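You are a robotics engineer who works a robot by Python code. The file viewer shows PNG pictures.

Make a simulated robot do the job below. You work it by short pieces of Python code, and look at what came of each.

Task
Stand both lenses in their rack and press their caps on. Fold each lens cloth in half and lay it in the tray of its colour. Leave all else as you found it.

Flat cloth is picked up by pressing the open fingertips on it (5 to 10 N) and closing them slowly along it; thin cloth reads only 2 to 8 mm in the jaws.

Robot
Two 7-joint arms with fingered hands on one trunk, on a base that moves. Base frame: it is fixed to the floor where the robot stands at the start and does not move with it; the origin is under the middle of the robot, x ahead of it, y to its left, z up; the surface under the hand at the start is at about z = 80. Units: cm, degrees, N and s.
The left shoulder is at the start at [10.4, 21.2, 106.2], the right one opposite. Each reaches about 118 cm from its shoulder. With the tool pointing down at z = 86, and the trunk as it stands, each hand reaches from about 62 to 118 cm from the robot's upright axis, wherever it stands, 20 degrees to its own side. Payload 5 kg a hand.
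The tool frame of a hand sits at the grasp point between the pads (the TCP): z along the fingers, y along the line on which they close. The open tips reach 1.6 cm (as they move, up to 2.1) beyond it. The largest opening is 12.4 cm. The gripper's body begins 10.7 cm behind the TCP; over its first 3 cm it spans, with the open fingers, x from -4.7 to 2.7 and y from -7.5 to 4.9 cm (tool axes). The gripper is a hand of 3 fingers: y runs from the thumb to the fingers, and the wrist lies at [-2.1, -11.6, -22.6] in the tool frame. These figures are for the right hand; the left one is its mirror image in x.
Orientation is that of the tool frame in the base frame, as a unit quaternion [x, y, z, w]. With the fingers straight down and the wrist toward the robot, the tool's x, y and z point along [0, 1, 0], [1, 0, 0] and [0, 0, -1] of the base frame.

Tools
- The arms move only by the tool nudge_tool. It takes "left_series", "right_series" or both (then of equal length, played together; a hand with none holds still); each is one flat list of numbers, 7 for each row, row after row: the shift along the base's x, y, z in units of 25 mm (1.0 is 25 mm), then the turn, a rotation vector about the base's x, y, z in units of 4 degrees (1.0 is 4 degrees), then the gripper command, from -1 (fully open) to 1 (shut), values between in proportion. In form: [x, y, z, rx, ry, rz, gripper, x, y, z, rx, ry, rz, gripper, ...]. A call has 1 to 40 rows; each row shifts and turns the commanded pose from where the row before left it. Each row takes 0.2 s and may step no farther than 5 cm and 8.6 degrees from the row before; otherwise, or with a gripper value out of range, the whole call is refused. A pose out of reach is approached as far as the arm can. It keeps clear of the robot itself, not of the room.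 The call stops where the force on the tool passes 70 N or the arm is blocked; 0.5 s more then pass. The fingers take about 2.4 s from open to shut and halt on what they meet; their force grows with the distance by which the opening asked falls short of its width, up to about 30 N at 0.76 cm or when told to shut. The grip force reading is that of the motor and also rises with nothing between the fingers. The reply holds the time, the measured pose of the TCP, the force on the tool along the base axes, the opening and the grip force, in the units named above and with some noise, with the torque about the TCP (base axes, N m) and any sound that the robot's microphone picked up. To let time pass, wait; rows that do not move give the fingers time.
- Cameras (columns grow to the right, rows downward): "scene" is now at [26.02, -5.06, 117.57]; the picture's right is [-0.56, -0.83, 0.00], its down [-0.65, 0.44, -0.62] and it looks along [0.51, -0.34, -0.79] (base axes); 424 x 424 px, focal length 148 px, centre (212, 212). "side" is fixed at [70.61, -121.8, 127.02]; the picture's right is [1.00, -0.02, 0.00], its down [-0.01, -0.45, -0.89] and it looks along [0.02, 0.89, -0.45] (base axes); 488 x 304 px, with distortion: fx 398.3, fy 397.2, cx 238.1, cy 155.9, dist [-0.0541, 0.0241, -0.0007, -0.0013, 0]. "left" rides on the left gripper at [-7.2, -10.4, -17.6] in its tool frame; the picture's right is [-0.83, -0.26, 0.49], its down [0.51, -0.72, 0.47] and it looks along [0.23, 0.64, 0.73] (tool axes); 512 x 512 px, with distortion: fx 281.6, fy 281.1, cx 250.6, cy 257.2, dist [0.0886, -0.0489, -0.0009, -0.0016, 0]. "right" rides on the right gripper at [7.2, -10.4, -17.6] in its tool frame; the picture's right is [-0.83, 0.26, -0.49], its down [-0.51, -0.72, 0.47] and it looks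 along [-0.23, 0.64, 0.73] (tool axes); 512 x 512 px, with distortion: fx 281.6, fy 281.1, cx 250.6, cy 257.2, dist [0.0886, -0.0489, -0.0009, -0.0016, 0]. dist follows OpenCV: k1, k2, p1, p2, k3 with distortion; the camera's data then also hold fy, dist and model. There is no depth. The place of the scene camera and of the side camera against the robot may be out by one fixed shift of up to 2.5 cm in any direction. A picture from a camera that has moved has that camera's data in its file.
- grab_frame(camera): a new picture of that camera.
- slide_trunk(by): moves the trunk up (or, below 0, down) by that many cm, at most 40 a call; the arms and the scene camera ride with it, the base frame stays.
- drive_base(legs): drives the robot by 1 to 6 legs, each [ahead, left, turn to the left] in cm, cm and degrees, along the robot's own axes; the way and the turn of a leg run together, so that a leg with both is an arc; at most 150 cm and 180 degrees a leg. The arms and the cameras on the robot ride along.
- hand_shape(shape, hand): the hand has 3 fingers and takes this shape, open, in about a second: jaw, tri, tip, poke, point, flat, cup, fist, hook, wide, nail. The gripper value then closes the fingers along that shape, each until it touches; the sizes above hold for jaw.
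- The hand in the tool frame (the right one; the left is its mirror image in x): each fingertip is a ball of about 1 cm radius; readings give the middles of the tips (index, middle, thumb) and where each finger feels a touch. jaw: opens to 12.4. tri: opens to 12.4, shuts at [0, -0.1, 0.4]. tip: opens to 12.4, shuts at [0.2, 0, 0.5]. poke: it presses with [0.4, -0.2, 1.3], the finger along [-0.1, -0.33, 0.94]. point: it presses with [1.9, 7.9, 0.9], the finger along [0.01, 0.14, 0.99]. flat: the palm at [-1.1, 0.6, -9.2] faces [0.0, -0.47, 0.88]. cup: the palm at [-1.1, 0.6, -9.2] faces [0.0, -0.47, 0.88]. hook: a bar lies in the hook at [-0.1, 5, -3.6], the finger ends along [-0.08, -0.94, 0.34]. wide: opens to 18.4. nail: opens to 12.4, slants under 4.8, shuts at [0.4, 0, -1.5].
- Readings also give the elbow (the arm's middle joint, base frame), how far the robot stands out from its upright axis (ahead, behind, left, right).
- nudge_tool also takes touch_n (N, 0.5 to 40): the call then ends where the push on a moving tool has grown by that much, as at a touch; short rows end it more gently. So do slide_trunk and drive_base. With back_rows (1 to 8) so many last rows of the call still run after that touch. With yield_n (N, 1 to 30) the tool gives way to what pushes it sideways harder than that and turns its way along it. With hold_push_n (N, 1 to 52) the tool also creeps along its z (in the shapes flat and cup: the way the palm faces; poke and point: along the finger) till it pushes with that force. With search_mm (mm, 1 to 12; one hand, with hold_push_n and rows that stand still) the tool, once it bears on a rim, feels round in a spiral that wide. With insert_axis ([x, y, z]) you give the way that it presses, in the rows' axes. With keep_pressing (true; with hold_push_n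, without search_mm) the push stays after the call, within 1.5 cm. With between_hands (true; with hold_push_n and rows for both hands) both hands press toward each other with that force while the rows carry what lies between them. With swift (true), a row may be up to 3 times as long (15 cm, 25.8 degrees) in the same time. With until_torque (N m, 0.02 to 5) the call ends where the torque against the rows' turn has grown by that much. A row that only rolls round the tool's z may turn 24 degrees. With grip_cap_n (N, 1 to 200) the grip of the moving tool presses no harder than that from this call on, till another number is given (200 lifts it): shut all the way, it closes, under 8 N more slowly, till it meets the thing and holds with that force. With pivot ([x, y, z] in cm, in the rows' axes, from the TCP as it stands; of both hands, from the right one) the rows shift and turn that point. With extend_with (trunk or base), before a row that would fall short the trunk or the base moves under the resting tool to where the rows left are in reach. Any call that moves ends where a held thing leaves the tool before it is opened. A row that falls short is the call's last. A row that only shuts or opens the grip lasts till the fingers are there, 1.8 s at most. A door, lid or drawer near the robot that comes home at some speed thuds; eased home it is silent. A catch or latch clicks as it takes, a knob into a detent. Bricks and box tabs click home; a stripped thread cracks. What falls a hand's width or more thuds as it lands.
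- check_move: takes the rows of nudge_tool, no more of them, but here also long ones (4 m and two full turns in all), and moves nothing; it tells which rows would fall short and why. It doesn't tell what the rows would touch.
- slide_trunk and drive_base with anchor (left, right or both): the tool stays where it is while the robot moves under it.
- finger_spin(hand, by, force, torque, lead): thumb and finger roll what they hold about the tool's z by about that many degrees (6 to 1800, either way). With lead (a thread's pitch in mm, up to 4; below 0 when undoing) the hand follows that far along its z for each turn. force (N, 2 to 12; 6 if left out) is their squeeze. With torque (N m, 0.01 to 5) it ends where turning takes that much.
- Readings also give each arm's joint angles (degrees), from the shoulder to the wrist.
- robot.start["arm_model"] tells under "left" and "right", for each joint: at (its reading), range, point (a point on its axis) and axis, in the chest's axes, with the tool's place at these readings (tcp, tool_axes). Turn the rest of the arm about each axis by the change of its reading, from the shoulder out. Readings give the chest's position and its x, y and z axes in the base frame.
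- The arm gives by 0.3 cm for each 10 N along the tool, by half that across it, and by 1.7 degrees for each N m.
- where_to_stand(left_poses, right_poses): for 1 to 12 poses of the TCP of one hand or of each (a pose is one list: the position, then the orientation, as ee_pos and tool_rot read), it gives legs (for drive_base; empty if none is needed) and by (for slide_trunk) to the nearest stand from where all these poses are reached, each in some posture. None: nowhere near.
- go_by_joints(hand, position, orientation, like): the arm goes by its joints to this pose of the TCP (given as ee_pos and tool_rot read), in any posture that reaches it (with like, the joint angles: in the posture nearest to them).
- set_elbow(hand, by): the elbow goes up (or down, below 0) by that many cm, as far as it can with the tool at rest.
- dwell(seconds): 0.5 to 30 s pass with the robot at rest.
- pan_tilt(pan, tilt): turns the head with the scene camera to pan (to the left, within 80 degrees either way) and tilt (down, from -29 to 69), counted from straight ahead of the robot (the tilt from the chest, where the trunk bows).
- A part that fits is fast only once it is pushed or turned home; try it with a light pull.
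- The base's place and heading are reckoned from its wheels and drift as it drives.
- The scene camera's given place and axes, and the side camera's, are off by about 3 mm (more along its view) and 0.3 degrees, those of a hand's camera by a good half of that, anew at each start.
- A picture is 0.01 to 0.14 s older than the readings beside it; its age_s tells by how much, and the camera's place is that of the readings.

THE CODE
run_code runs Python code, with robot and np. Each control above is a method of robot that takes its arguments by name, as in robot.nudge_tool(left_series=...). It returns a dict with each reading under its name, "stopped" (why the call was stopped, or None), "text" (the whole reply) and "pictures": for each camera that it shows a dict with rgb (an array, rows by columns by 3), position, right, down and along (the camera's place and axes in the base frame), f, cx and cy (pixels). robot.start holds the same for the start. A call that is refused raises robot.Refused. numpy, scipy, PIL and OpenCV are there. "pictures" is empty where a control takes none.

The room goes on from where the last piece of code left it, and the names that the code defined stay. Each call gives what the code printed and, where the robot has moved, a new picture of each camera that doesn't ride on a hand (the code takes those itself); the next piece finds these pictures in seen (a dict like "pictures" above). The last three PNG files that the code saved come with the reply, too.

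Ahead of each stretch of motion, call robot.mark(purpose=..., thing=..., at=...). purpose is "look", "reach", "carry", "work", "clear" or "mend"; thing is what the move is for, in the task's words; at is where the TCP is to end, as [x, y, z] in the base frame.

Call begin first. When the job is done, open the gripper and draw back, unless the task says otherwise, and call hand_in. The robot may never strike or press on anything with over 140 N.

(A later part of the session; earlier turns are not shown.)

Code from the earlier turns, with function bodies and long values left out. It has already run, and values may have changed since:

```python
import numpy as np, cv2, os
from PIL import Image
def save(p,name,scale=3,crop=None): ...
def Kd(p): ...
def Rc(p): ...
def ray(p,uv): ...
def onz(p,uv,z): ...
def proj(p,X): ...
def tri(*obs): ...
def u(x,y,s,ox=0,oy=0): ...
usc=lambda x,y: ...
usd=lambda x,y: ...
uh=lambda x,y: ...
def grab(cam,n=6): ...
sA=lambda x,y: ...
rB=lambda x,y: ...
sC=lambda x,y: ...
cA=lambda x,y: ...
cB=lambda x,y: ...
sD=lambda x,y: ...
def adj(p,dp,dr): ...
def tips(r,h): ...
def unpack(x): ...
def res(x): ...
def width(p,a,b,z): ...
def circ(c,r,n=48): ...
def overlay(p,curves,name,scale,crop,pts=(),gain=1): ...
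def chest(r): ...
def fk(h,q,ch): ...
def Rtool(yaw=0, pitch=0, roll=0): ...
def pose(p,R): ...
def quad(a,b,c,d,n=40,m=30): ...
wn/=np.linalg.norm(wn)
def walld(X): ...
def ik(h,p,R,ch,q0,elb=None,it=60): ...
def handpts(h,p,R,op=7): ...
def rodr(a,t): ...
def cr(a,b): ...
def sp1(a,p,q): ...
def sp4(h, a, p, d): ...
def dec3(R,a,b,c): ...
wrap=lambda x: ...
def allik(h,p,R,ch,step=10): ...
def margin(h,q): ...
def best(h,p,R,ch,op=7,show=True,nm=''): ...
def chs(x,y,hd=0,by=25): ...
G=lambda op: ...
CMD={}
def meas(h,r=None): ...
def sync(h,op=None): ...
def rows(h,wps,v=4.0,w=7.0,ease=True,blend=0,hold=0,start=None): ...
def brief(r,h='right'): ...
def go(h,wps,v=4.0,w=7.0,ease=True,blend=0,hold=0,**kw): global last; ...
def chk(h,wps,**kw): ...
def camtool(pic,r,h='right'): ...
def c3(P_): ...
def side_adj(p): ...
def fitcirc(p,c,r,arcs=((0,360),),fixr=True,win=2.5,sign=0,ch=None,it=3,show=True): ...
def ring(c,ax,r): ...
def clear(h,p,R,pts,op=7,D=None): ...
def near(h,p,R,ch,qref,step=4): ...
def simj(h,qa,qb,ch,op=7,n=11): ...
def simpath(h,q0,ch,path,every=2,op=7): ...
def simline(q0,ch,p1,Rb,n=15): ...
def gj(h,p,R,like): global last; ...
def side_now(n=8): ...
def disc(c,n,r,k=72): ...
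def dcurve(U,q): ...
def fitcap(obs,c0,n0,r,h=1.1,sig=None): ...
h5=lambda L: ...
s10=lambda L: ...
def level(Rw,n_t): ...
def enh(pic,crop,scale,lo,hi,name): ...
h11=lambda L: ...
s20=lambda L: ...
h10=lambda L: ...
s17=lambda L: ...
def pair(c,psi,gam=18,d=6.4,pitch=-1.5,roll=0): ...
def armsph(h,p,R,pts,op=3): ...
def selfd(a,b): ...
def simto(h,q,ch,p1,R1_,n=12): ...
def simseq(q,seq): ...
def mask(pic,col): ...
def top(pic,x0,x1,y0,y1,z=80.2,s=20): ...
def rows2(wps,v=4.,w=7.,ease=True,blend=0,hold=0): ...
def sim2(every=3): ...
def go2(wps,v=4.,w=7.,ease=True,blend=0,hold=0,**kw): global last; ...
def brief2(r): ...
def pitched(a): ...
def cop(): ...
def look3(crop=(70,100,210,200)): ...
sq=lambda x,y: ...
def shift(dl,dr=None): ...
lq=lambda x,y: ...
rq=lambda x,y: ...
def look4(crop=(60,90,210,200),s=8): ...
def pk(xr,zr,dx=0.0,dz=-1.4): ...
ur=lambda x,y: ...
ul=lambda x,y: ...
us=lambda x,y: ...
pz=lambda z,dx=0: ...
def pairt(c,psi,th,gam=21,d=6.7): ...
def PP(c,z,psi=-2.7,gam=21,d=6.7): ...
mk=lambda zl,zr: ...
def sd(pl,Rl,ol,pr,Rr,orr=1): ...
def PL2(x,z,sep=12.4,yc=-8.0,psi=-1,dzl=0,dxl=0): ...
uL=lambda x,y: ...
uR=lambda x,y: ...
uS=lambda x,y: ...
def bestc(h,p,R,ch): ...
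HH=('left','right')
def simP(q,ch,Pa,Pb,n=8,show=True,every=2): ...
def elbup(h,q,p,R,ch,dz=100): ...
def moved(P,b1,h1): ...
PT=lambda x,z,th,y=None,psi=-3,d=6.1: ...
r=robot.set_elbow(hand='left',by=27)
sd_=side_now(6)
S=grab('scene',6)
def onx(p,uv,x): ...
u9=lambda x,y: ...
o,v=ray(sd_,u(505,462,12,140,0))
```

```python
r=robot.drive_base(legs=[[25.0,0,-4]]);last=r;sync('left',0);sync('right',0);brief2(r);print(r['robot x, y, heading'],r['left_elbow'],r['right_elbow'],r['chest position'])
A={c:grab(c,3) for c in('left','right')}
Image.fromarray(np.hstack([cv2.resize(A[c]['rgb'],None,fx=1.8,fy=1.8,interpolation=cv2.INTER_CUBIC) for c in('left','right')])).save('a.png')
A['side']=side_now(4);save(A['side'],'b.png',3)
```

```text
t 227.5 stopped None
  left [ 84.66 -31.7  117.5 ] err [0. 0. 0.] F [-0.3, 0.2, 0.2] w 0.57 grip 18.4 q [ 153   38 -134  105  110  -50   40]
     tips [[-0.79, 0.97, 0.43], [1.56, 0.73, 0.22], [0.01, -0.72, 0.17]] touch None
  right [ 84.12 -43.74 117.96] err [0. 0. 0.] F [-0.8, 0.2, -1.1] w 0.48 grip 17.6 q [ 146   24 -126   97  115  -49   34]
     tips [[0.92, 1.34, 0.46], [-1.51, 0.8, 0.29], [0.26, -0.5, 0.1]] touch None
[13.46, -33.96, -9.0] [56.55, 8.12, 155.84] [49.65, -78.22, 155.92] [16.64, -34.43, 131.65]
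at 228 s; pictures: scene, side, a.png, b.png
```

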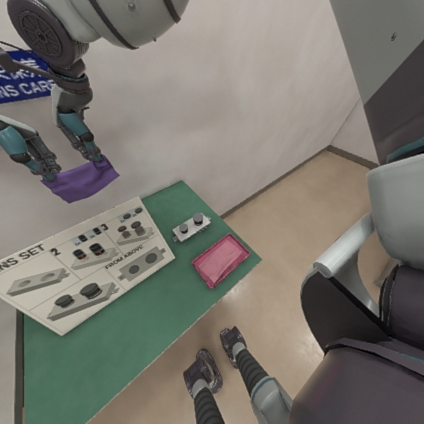

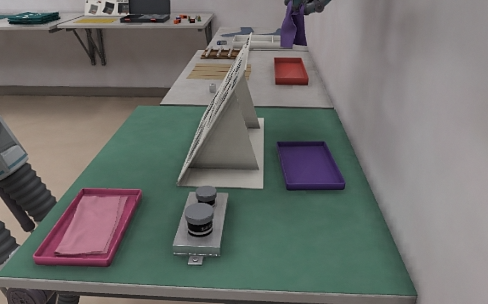

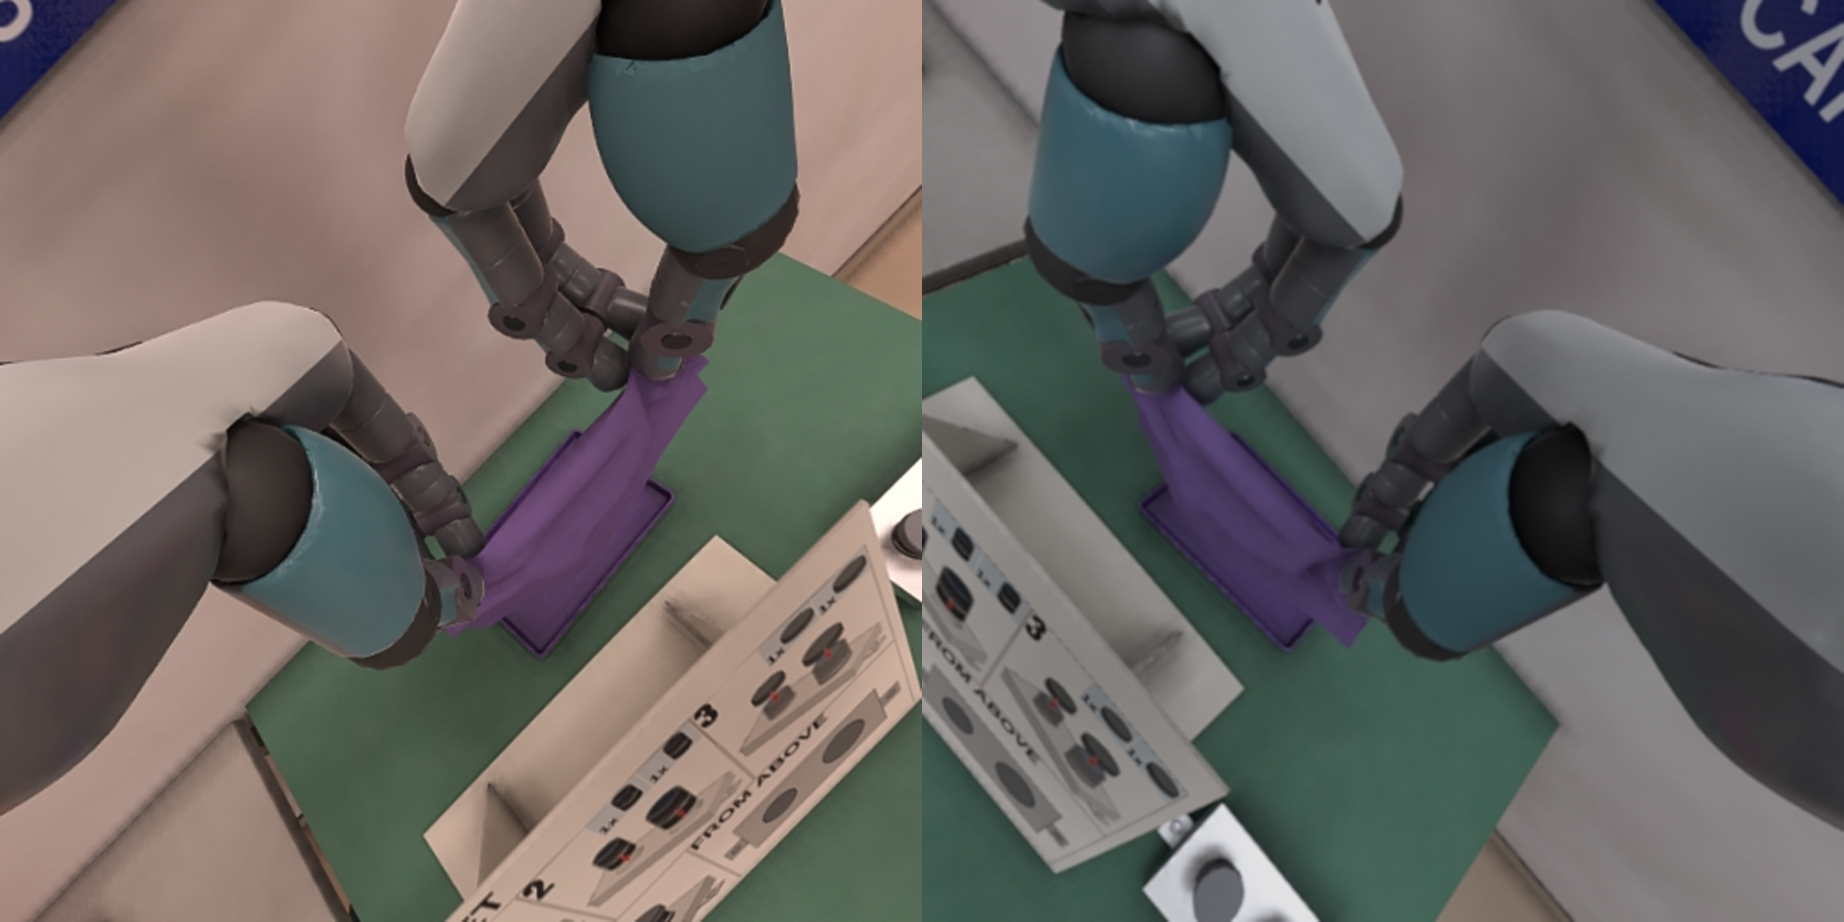

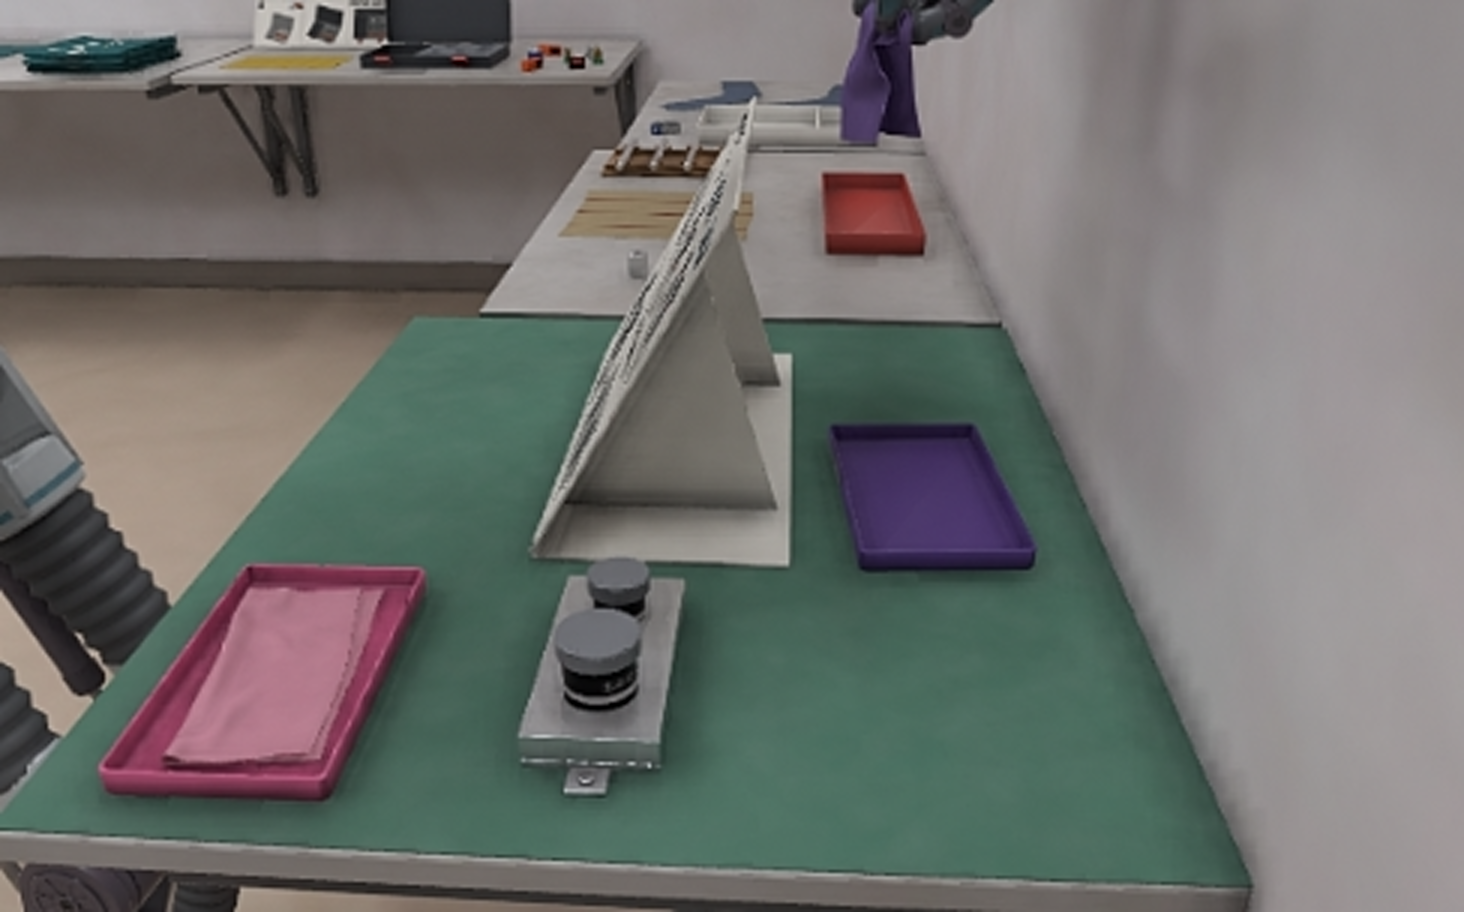

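```python
l_=lambda x,y:u(x,y,1.8); r_=lambda x,y:u(x-922,y,1.8); s_=lambda x,y:u(x,y,3)
for nm,a,b,z,sp in[('tray nr',(674,496),(1289,650),81.8,(860,551)),('tray nl',(541,657),(1140,506),81.8,(831,426)),('base r',(716,535),(1244,688),80.4,(789,563)),('base l',(423,834),(974,377),80.4,(792,354)),('board top r',(866,500),(1229,793),106.55,(737,209))]:
    print(nm,'L',onz(A['left'],l_(*a),z),'R',onz(A['right'],r_(*b),z),'tri',tri((A['left'],l_(*a)),(A['right'],r_(*b)))[0],'side',onz(A['side'],s_(*sp),z))
print('tray fr',onz(A['left'],l_(578,432),81.8),onz(A['side'],s_(1034,550),81.8),'fl',onz(A['side'],s_(974,425),81.8))
print('table far corners',onz(A['right'],r_(1559,724),80),onz(A['left'],l_(246,706),80))
```

```text
tray nr L [ 83.13 -48.37  81.8 ] R [ 83.17 -48.14  81.8 ] tri [ 82.94 -47.84  83.92] side [ 83.2  -47.91  81.8 ]
tray nl L [ 83.14 -26.85  81.8 ] R [ 83.16 -26.74  81.8 ] tri [ 83.04 -27.01  82.92] side [ 83.36 -26.37  81.8 ]
base r L [ 77.93 -47.75  80.4 ] R [ 77.86 -47.39  80.4 ] tri [ 77.87 -47.01  83.59] side [ 78.17 -47.19  80.4 ]
base l L [81.55 -5.86 80.4 ] R [81.43 -5.78 80.4 ] tri [81.44 -6.23 81.15] side [81.56 -5.35 80.4 ]
board top r L [ 73.68 -47.48 106.55] R [ 73.73 -47.18 106.55] tri [ 73.89 -46.84 108.09] side [ 74.13 -47.03 106.55]
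tray fr [ 95.38 -48.42  81.8 ] [ 95.86 -48.01  81.8 ] fl [ 96.08 -26.33  81.8 ]
table far corners [ 98.93 -78.66  80.  ] [106.06   2.18  80.  ]
at 228 s; pictures: none, as the robot has not moved
```

```python
D1=np.array([-.3,-.35,0])
def PU(x,z,th,dzl=0,dxl=0,y=-37.05,d=6.1):
    P=pairt((x,y,z),0,th,21,d)
    P['left']=(P['left'][0]+[dxl/2,0,dzl/2],P['left'][1]);P['right']=(P['right'][0]-[dxl/2,0,dzl/2],P['right'][1]);return P
K=[PU(86,111,25),PU(84.5,99,31,.5),PU(82.5,92,36,.8),PU(82.4,88.6,36,1.0),PU(85.5,87.8,31,.9),PU(88.3,86,26,.5,.3),PU(90.3,84.6,22,.2,.5),PU(91.4,83.9,20,0,.6)]
q={h:last[h+'_joint angles'] for h in HH};ch1=chest(last);Pa={h:(CMD[h][0],CMD[h][1]) for h in HH}
for Pb in K: q=simP(q,ch1,Pa,Pb,4,every=4);Pa=Pb
s,c=rows2([(k,0) for k in K],v=2.5,w=4);print(robot.check_move(**s)['text'])
```

```text
l [ 86 -31 111] [ 145   37 -134   98  115  -51   37] e0.0 el[ 60   7 152] (9.2, 25.6, 7.4) r [ 86 -43 111] [ 137   21 -124   87  121  -54   25] e0.0 el[ 54 -76 150] (10.1, 26.3, 6.2) s 2.5
 l [ 84 -31  99] [ 135   35 -136   96  115  -46   35] e0.0 el[ 63   5 146] (7.8, 15.5, 8.2) r [ 84 -43  99] [ 127   18 -127   84  120  -51   23] e0.0 el[ 57 -75 143] (8.8, 16.2, 7.0) s 2.6
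 l [ 82 -31  92] [ 128   34 -136   94  117  -45   34] e0.0 el[ 65   4 141] (7.2, 9.6, 9.7) r [ 82 -43  92] [ 121   17 -128   81  121  -51   22] e0.0 el[ 59 -74 138] (7.2, 10.4, 8.2) s 2.6
 l [ 82 -31  89] [ 125   33 -137   92  116  -43   33] e0.0 el[ 66   3 139] (5.9, 6.9, 9.8) r [ 82 -43  88] [ 119   16 -129   80  120  -49   21] e0.0 el[ 59 -74 136] (6.0, 7.9, 8.3) s 2.6
 l [ 86 -31  88] [ 125   32 -138   90  112  -39   35] e0.0 el[ 66   3 139] (6.7, 7.0, 7.2) r [ 86 -43  87] [ 118   15 -129   78  117  -45   21] e0.0 el[ 60 -73 135] (6.9, 8.0, 6.0) s 2.6
 l [ 88 -31  86] [ 124   30 -139   88  108  -35   37] e0.0 el[ 67   1 139] (7.3, 6.1, 4.9) r [ 88 -43  86] [ 117   14 -131   76  114  -40   22] e0.0 el[ 60 -72 135] (7.5, 7.3, 4.0) s 2.6
 l [ 91 -31  85] [ 123   29 -141   86  104  -30   39] e0.0 el[ 67   0 138] (7.9, 5.4, 3.3) r [ 90 -43  84] [ 117   13 -132   75  111  -36   24] e0.0 el[ 60 -72 134] (7.9, 6.7, 2.6) s 2.6
 l [ 92 -31  84] [ 123   28 -142   85  102  -28   41] e0.0 el[ 67  -1 138] (8.5, 5.1, 2.4) r [ 91 -43  84] [ 116   13 -132   74  110  -34   24] e0.0 el[ 60 -71 134] (8.4, 6.4, 1.8) s 2.6
every row is in reach
left fingertips at the last pose, as now bent (base frame): [[92.1, -32.0, 83.3], [92.7, -29.6, 83.2], [90.9, -30.6, 84.0]]
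right fingertips at the last pose, as now bent (base frame): [[91.8, -41.8, 83.0], [92.2, -44.2, 83.1], [90.6, -43.1, 83.9]]
at 231 s; pictures: scene, side
```

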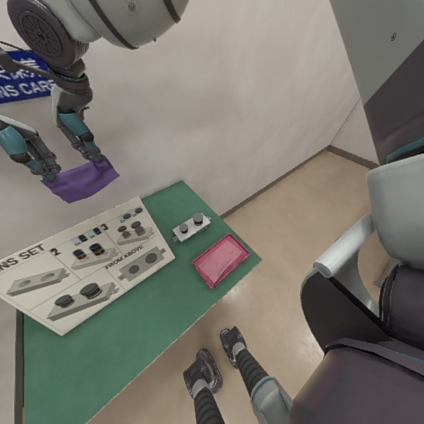

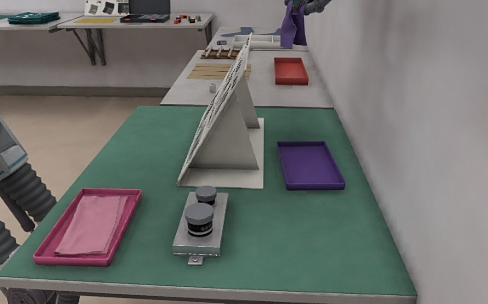

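```python
def realclear():
    ch=chest(last)
    for h in HH:
        p,R,pts,_=fk(h,last[h+'_joint angles'],ch);print('  clear',h,clear(h,p,R,pts,2),'elbow',last[h+'_elbow'])
r=go2([(k,0) for k in K[:3]],v=2.2,w=3,blend=1);realclear()
A=look4((200,0,400,220),5)
```

```text
t 236.6 stopped None
  left [ 82.29 -30.89  92.29] err [-0.21  0.06 -0.11] F [-0.1, -0.3, 0.4] w 0.57 grip 18.1 q [ 121   39 -124   94  106  -53   38]
     tips [[-0.79, 0.97, 0.43], [1.56, 0.73, 0.22], [0.01, -0.72, 0.17]] touch None
  right [ 82.54 -43.01  91.41] err [ 0.04  0.14 -0.19] F [1.0, 0.4, -0.8] w 0.48 grip 18.2 q [ 120   18 -125   82  118  -52   23]
     tips [[0.92, 1.34, 0.46], [-1.51, 0.8, 0.29], [0.26, -0.5, 0.1]] touch None
  clear left (6.9, 8.3, 10.1) elbow [64.62, 7.51, 136.54]
  clear right (7.1, 10.1, 8.3) elbow [58.57, -75.1, 136.69]
at 237 s; pictures: scene, side, a.png, c.png
```

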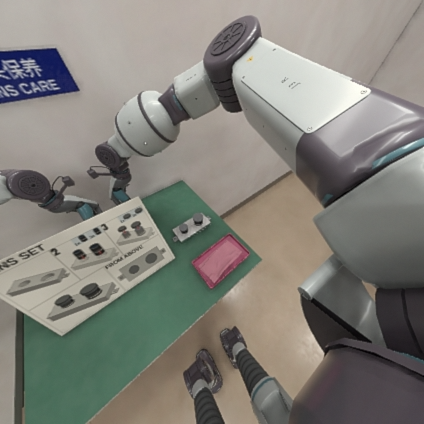

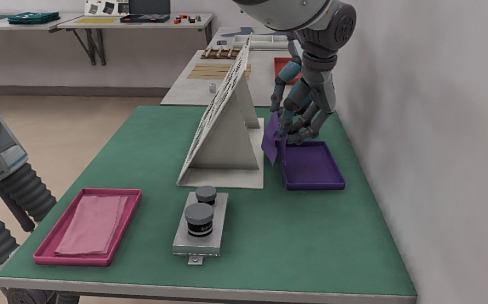

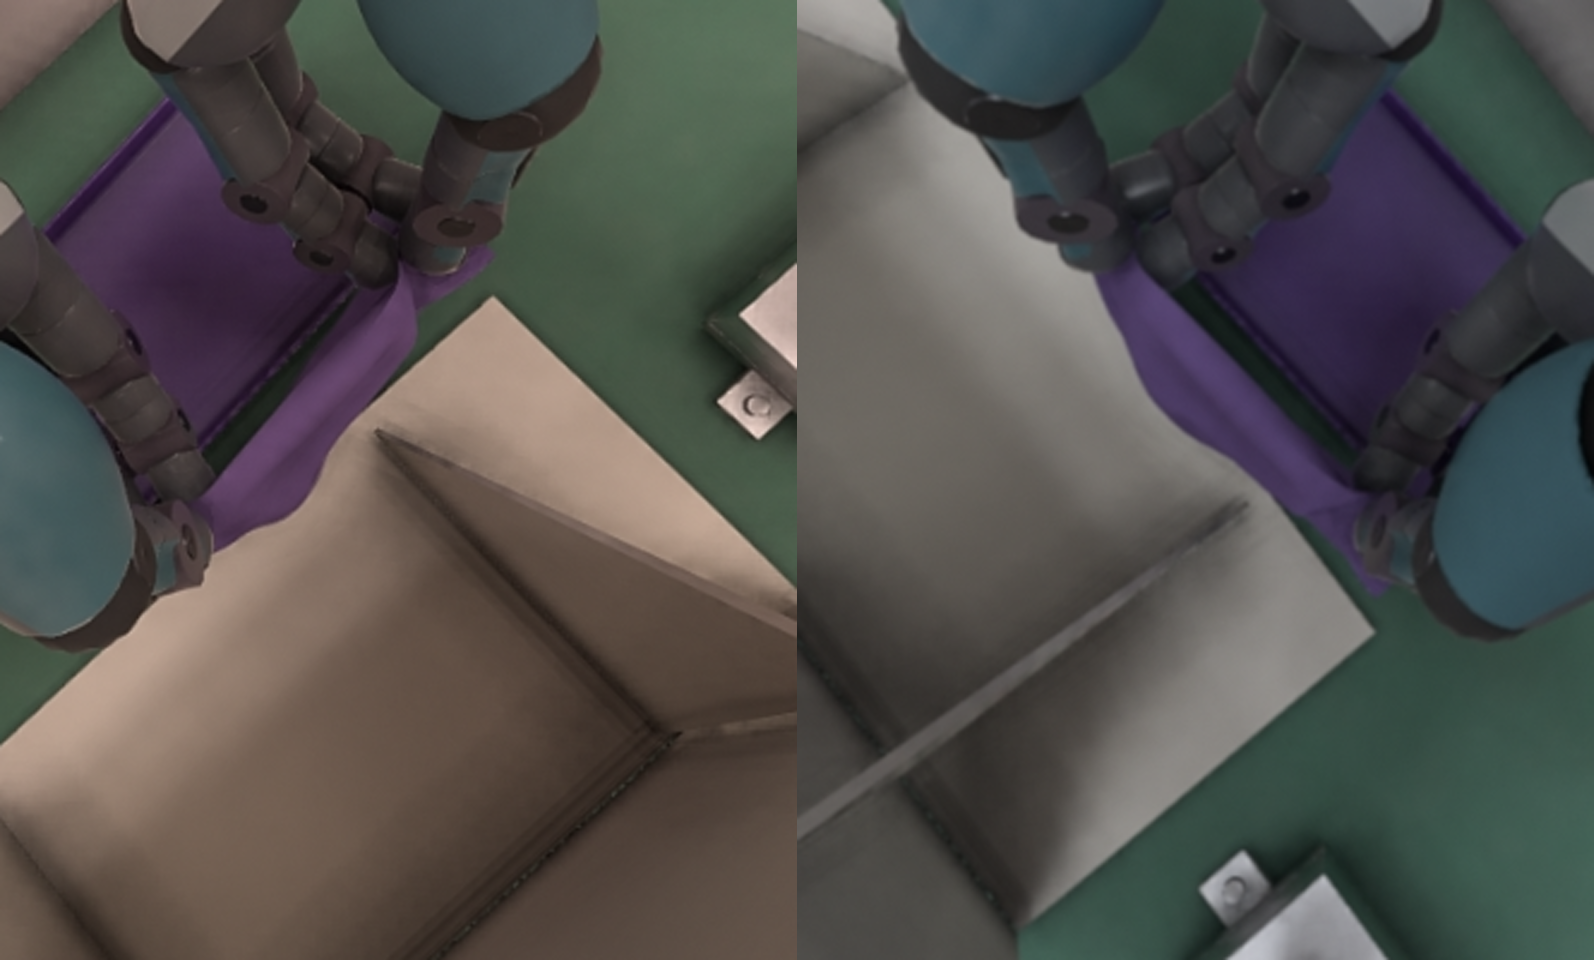

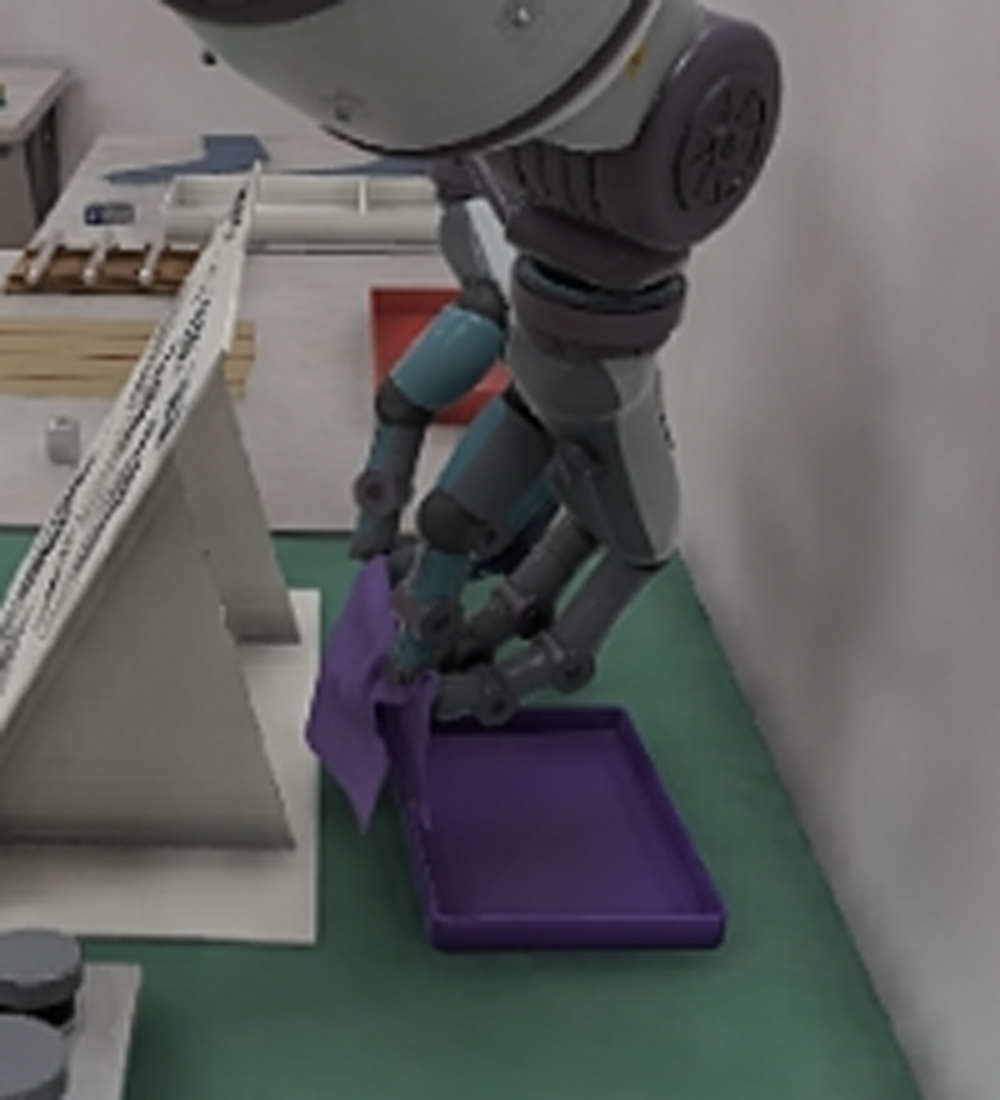

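```python
u5=lambda x,y:u(x,y,5,200,0)
for nm,p,y in[('far R',(428,830),-45.6),('near R',(363,833),-46),('near L',(308,742),-29.3)]:
    o,v=ray(A['side'],u5(*p));print(nm,o+v*(y-o[1])/v[1])
q={h:last[h+'_joint angles'] for h in HH};ch1=chest(last);Pa={h:(CMD[h][0],CMD[h][1]) for h in HH}
for Pb in K[3:]: q=simP(q,ch1,Pa,Pb,4,every=4);Pa=Pb
save(side_now(8),'c.png',14,(250,100,320,180))
```

```text
far R [ 82.93 -45.6   84.79]
near R [ 80.04 -46.    84.88]
near L [ 78.91 -29.3   81.26]
 l [ 82 -31  89] [ 118   38 -125   92  106  -51   37] e0.0 el[ 65   7 135] (5.9, 5.9, 9.8) r [ 82 -43  88] [ 117   18 -126   80  117  -51   23] e0.0 el[ 59 -75 135] (6.0, 7.8, 8.3) s 2.6
 l [ 86 -31  88] [ 118   37 -125   90  102  -47   38] e0.0 el[ 65   6 135] (6.7, 6.0, 7.2) r [ 86 -43  87] [ 117   17 -126   78  114  -47   23] e0.0 el[ 59 -74 134] (6.9, 7.9, 6.0) s 2.6
 l [ 88 -31  86] [ 117   36 -126   88   97  -43   40] e0.0 el[ 66   5 134] (7.3, 5.0, 4.9) r [ 88 -43  86] [ 116   16 -127   76  111  -42   23] e0.0 el[ 60 -73 133] (7.5, 7.2, 4.0) s 2.6
 l [ 91 -31  85] [ 116   35 -127   86   93  -39   42] e0.0 el[ 66   4 133] (7.9, 4.2, 3.3) r [ 90 -43  84] [ 115   15 -129   75  108  -38   25] e0.0 el[ 60 -72 133] (7.9, 6.6, 2.6) s 2.6
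 l [ 92 -31  84] [ 116   34 -128   85   91  -38   43] e0.0 el[ 66   4 133] (8.5, 3.8, 2.4) r [ 91 -43  84] [ 115   14 -129   74  106  -36   25] e0.0 el[ 60 -72 133] (8.4, 6.3, 1.8) s 2.6
at 238 s; pictures: c.png
```

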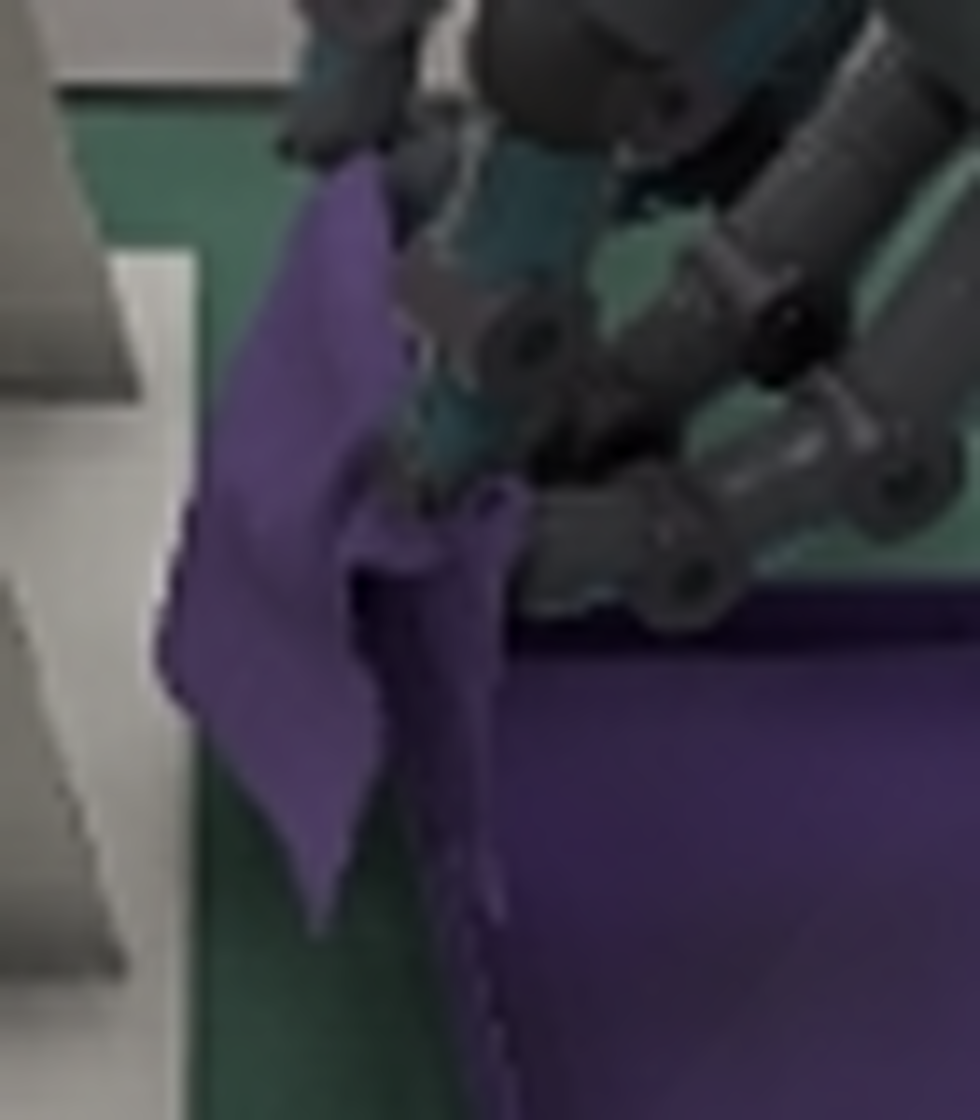

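```python
K2=[PU(81.9,90.5,36,1.0),PU(81.9,88.3,36,1.2),PU(85.3,87.6,32,1.0),PU(88.2,86,26,.5,.3)]
r=go2([(k,0) for k in K2],v=[1.0,1.0,1.0,1.0],w=3,blend=.6);realclear()
A=look4((200,0,400,220),5);save(side_now(8),'b.png',14,(265,115,355,195))
```

```text
t 241.1 stopped None
  left [ 88.34 -30.86  86.25] err [-0.01  0.09  0.  ] F [-0.9, -1.1, -0.7] w 0.57 grip 17.9 q [ 114   37 -122   88   94  -46   40]
     tips [[-0.79, 0.97, 0.43], [1.56, 0.73, 0.22], [0.01, -0.72, 0.17]] touch None
  right [ 88.12 -43.14  85.78] err [0.07 0.01 0.03] F [0.6, 1.6, 0.4] w 0.48 grip 18.0 q [ 114   17 -124   76  107  -44   25]
     tips [[0.92, 1.34, 0.46], [-1.51, 0.8, 0.29], [0.26, -0.5, 0.1]] touch None
  clear left (7.1, 4.6, 5.1) elbow [65.79, 6.2, 132.16]
  clear right (7.2, 6.9, 4.3) elbow [59.2, -74.03, 132.41]
at 242 s; pictures: scene, side, a.png, c.png, b.png
```

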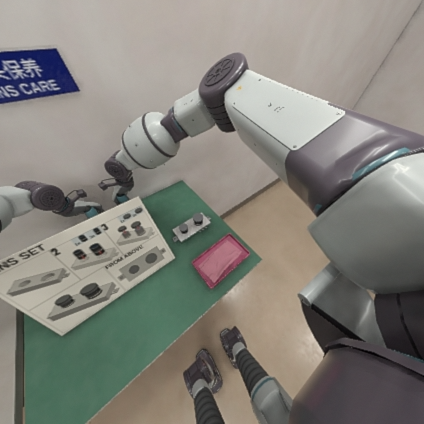

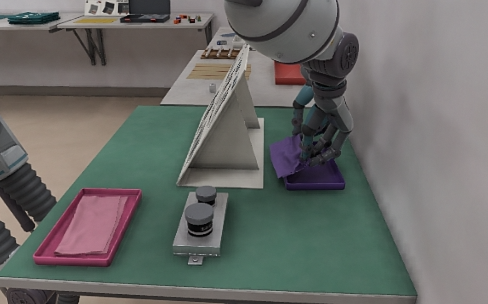

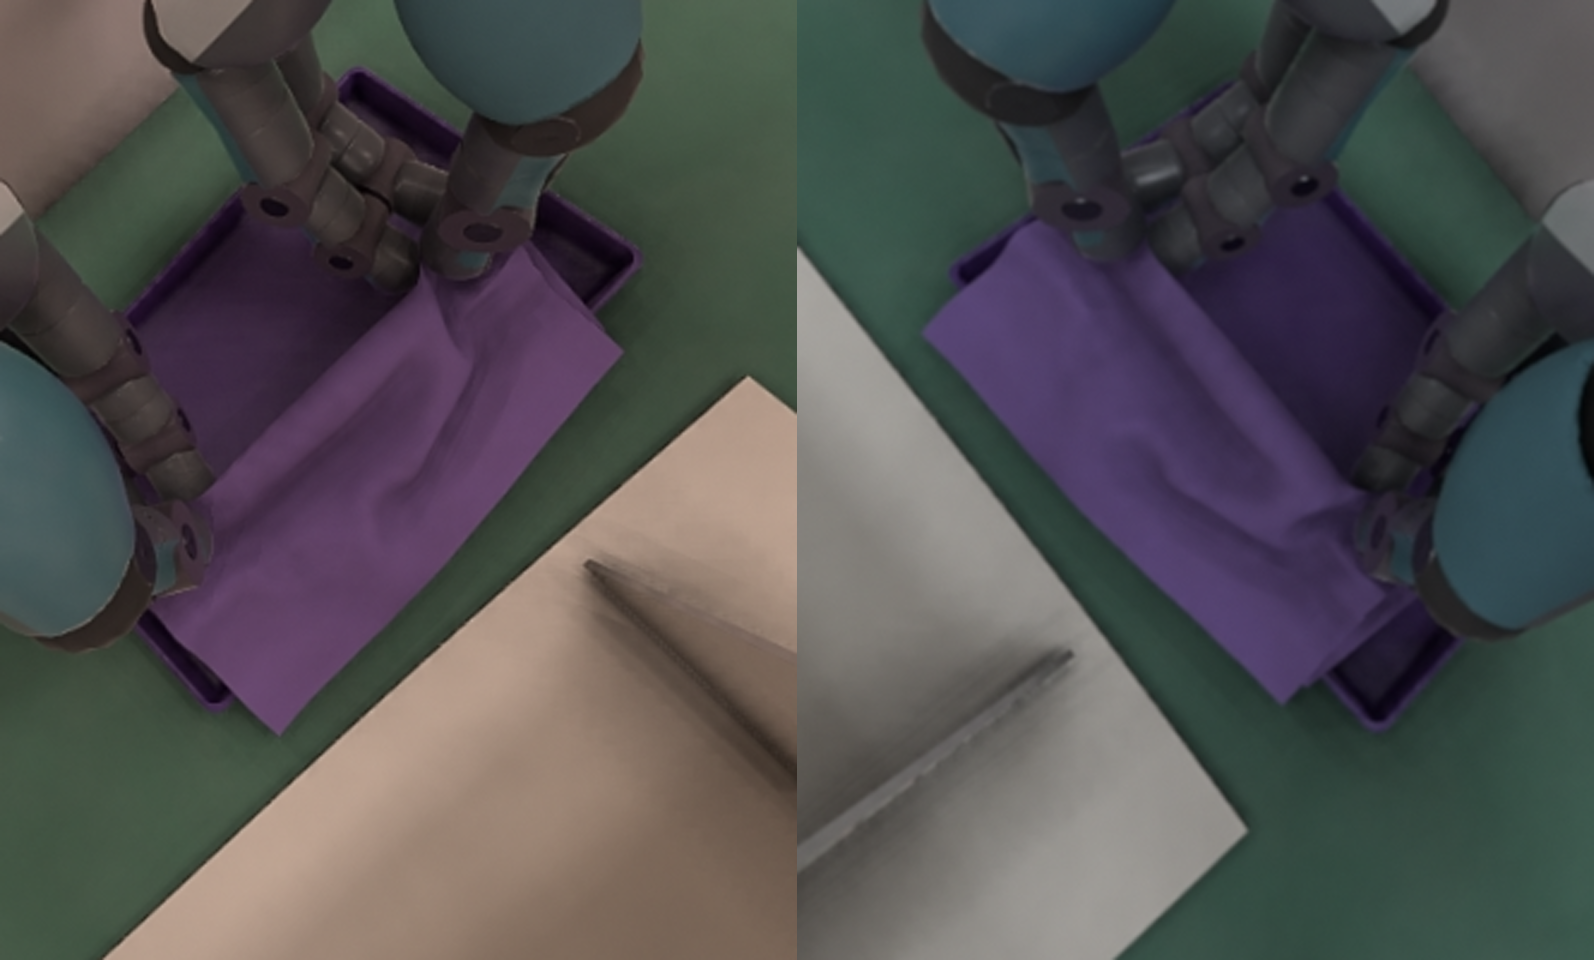

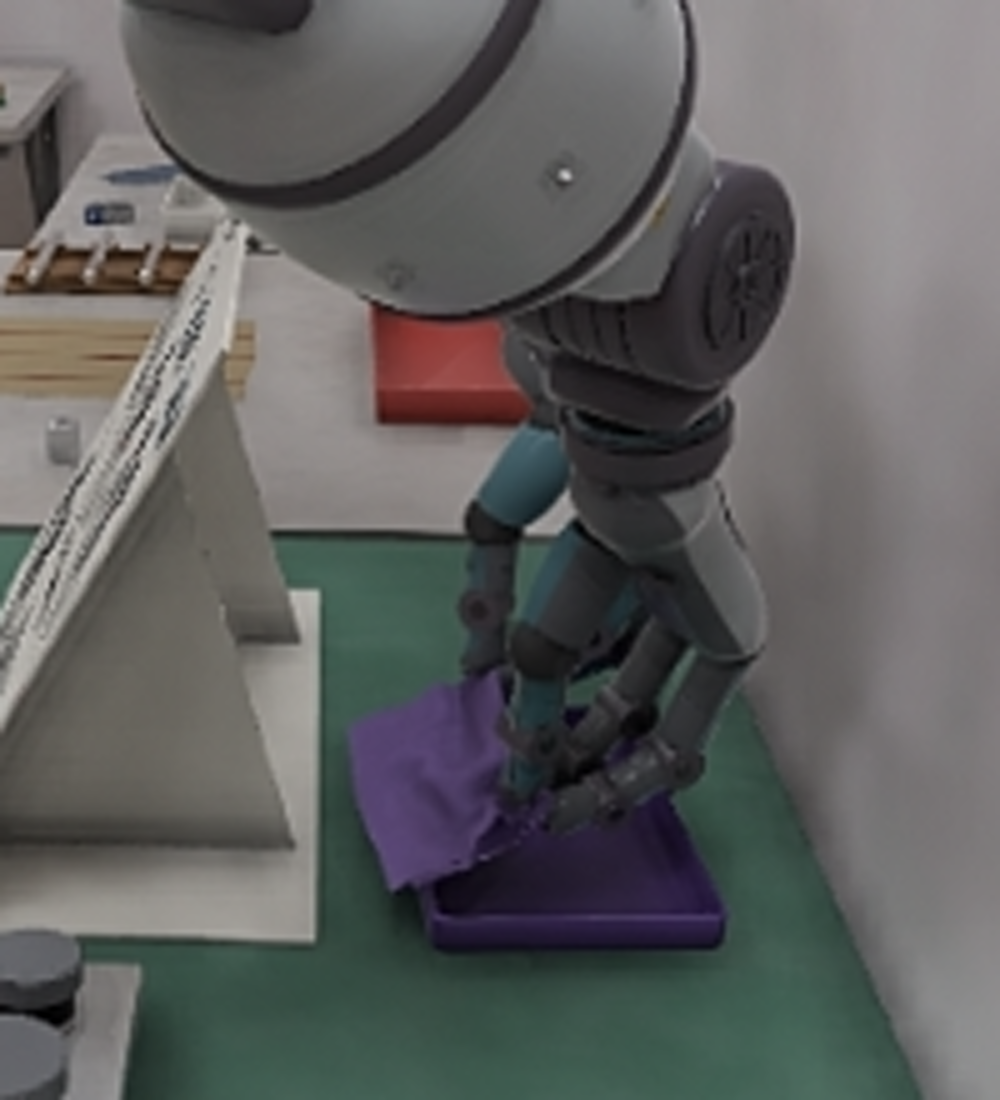

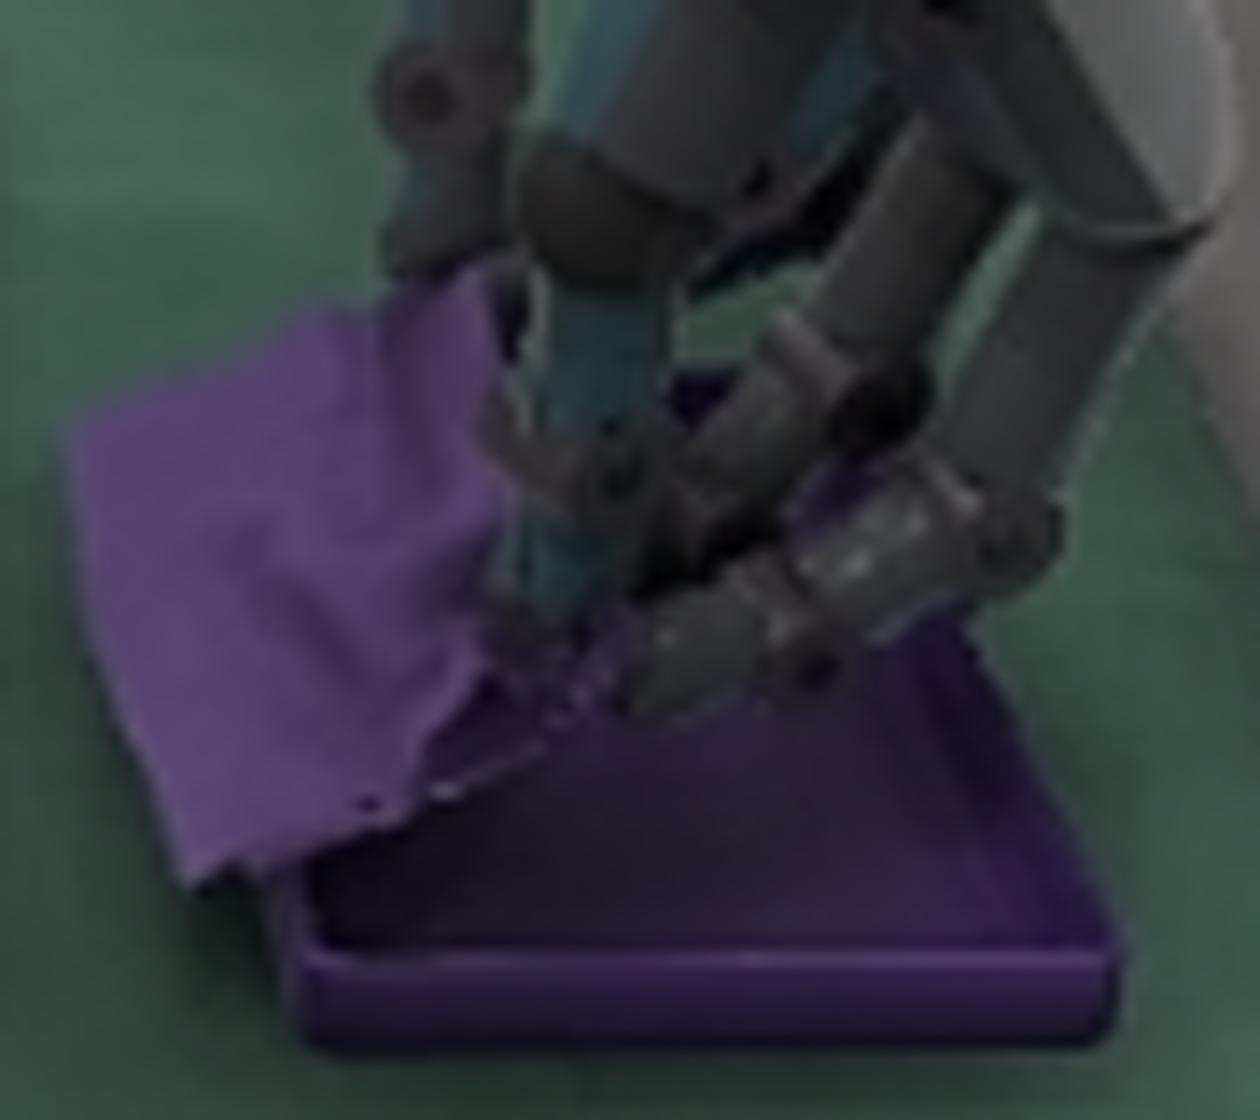

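```python
SS=side_now(8);u14=lambda x,y:u(x,y,14,265,115)
print('top R',tri((A['left'],uL(624,351)),(A['right'],uR(1282,704)),(SS,u14(190,886))))
print('top L',tri((A['left'],uL(280,736)),(A['right'],uR(922,332)),(SS,u14(62,432))))
print('bot R',tri((A['right'],uR(1308,687)),(SS,u14(250,872))))
print('rim nr',tri((A['left'],uL(642,260)),(A['right'],uR(1378,731)),(SS,u14(298,955))))
print('rim nl',onz(A['left'],uL(216,713),81.8),onz(A['right'],uR(950,272),81.8))
print('rim fr',onz(A['left'],uL(357,67),81.8),onz(SS,u14(1122,950),81.8))
for nm,p in[('tipunder',(660,725)),('DIP under',(820,712)),('PIP under',(1010,595)),('PIP back',(1066,535)),('knuckle back',(1245,130))]:
    o,v=ray(SS,u14(*p));y=-44.0 if nm in('tipunder',) else -43.8;print(nm,o+v*(y-o[1])/v[1])
print(meas('right')[0],meas('left')[0])
print('wall x at y=-44,-30:',[99.46+(y+78.66)*(-wn[1]/wn[0])+D1[0] for y in(-44,-30)])
```

```text
top R (array([ 81.45, -45.28,  81.57]), array([0.17, 0.08, 0.12]))
top L (array([ 81.09, -27.52,  81.15]), array([0.15, 0.15, 0.  ]))
bot R (array([ 82.48, -45.41,  81.86]), array([0.01, 0.01]))
rim nr (array([ 82.99, -48.12,  81.91]), array([0.11, 0.19, 0.08]))
rim nl [ 83.   -26.58  81.8 ] [ 83.25 -26.7   81.8 ]
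rim fr [ 95.61 -48.38  81.8 ] [ 95.82 -48.01  81.8 ]
tipunder [ 89.14 -44.    83.69]
DIP under [ 91.75 -43.8   83.8 ]
PIP under [ 94.6  -43.8   85.88]
PIP back [ 95.37 -43.8   86.94]
knuckle back [ 97.32 -43.8   93.85]
[ 88.12 -43.14  85.78] [ 88.34 -30.86  86.25]
wall x at y=-44,-30: [np.float64(101.8714681774349), np.float64(102.96669479267116)]
at 242 s; pictures: none, as the robot has not moved
```

```python
def PV(xl,xr,zl,zr,thl,thr,y=-38.15,d=6.05):
    a=pairt((xl,y,zl),0,thl,21,d);b=pairt((xr,y,zr),0,thr,21,d);return {'left':a['left'],'right':b['right']}
K3=[PV(90.7,90.1,84.9,84.7,23,22,-38.0),PV(92.2,91.3,84.0,83.95,21,19)]
q={h:last[h+'_joint angles'] for h in HH};ch1=chest(last);Pa={h:(CMD[h][0],CMD[h][1]) for h in HH}
for Pb in K3: q=simP(q,ch1,Pa,Pb,4,every=4);Pa=Pb
```

```text
l [ 91 -32  85] [ 113   35 -122   85   92  -43   41] e0.0 el[ 66   4 131] (8.5, 4.1, 2.9) r [ 90 -44  85] [ 113   17 -125   75  104  -41   25] e0.0 el[ 59 -74 132] (8.0, 7.0, 2.5) s 2.5
 l [ 92 -32  84] [ 112   34 -123   83   90  -42   41] e0.0 el[ 67   4 131] (9.4, 3.7, 1.7) r [ 91 -44  84] [ 113   17 -126   74  101  -38   27] e0.0 el[ 59 -74 131] (8.3, 6.7, 1.7) s 2.7
at 242 s; pictures: none, as the robot has not moved
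```

```python
r=go2([(k,0) for k in K3],v=.5,w=2,blend=.5,ease=False,touch_n=5);realclear()
A=look4((200,0,400,220),5);SS=side_now(8);save(SS,'b.png',13,(265,115,375,195))
```

```text
t 244.8 stopped None
  left [ 92.01 -32.07  83.89] err [-0.19  0.03 -0.11] F [0.1, -0.7, -0.1] w 0.57 grip 18.1 q [ 113   34 -123   83   90  -42   41]
     tips [[-0.79, 0.97, 0.43], [1.56, 0.73, 0.22], [0.01, -0.72, 0.17]] touch None
  right [ 91.2  -44.1   83.86] err [-0.1   0.1  -0.09] F [-1.0, 1.0, 0.9] w 0.48 grip 17.6 q [ 113   17 -126   75  101  -38   27]
     tips [[0.92, 1.34, 0.46], [-1.51, 0.8, 0.29], [0.26, -0.5, 0.1]] touch None
  clear left (9.2, 3.7, 1.9) elbow [66.43, 3.77, 130.84]
  clear right (8.2, 6.6, 1.8) elbow [59.58, -74.07, 131.35]
at 245 s; pictures: scene, side, a.png, c.png, b.png
```

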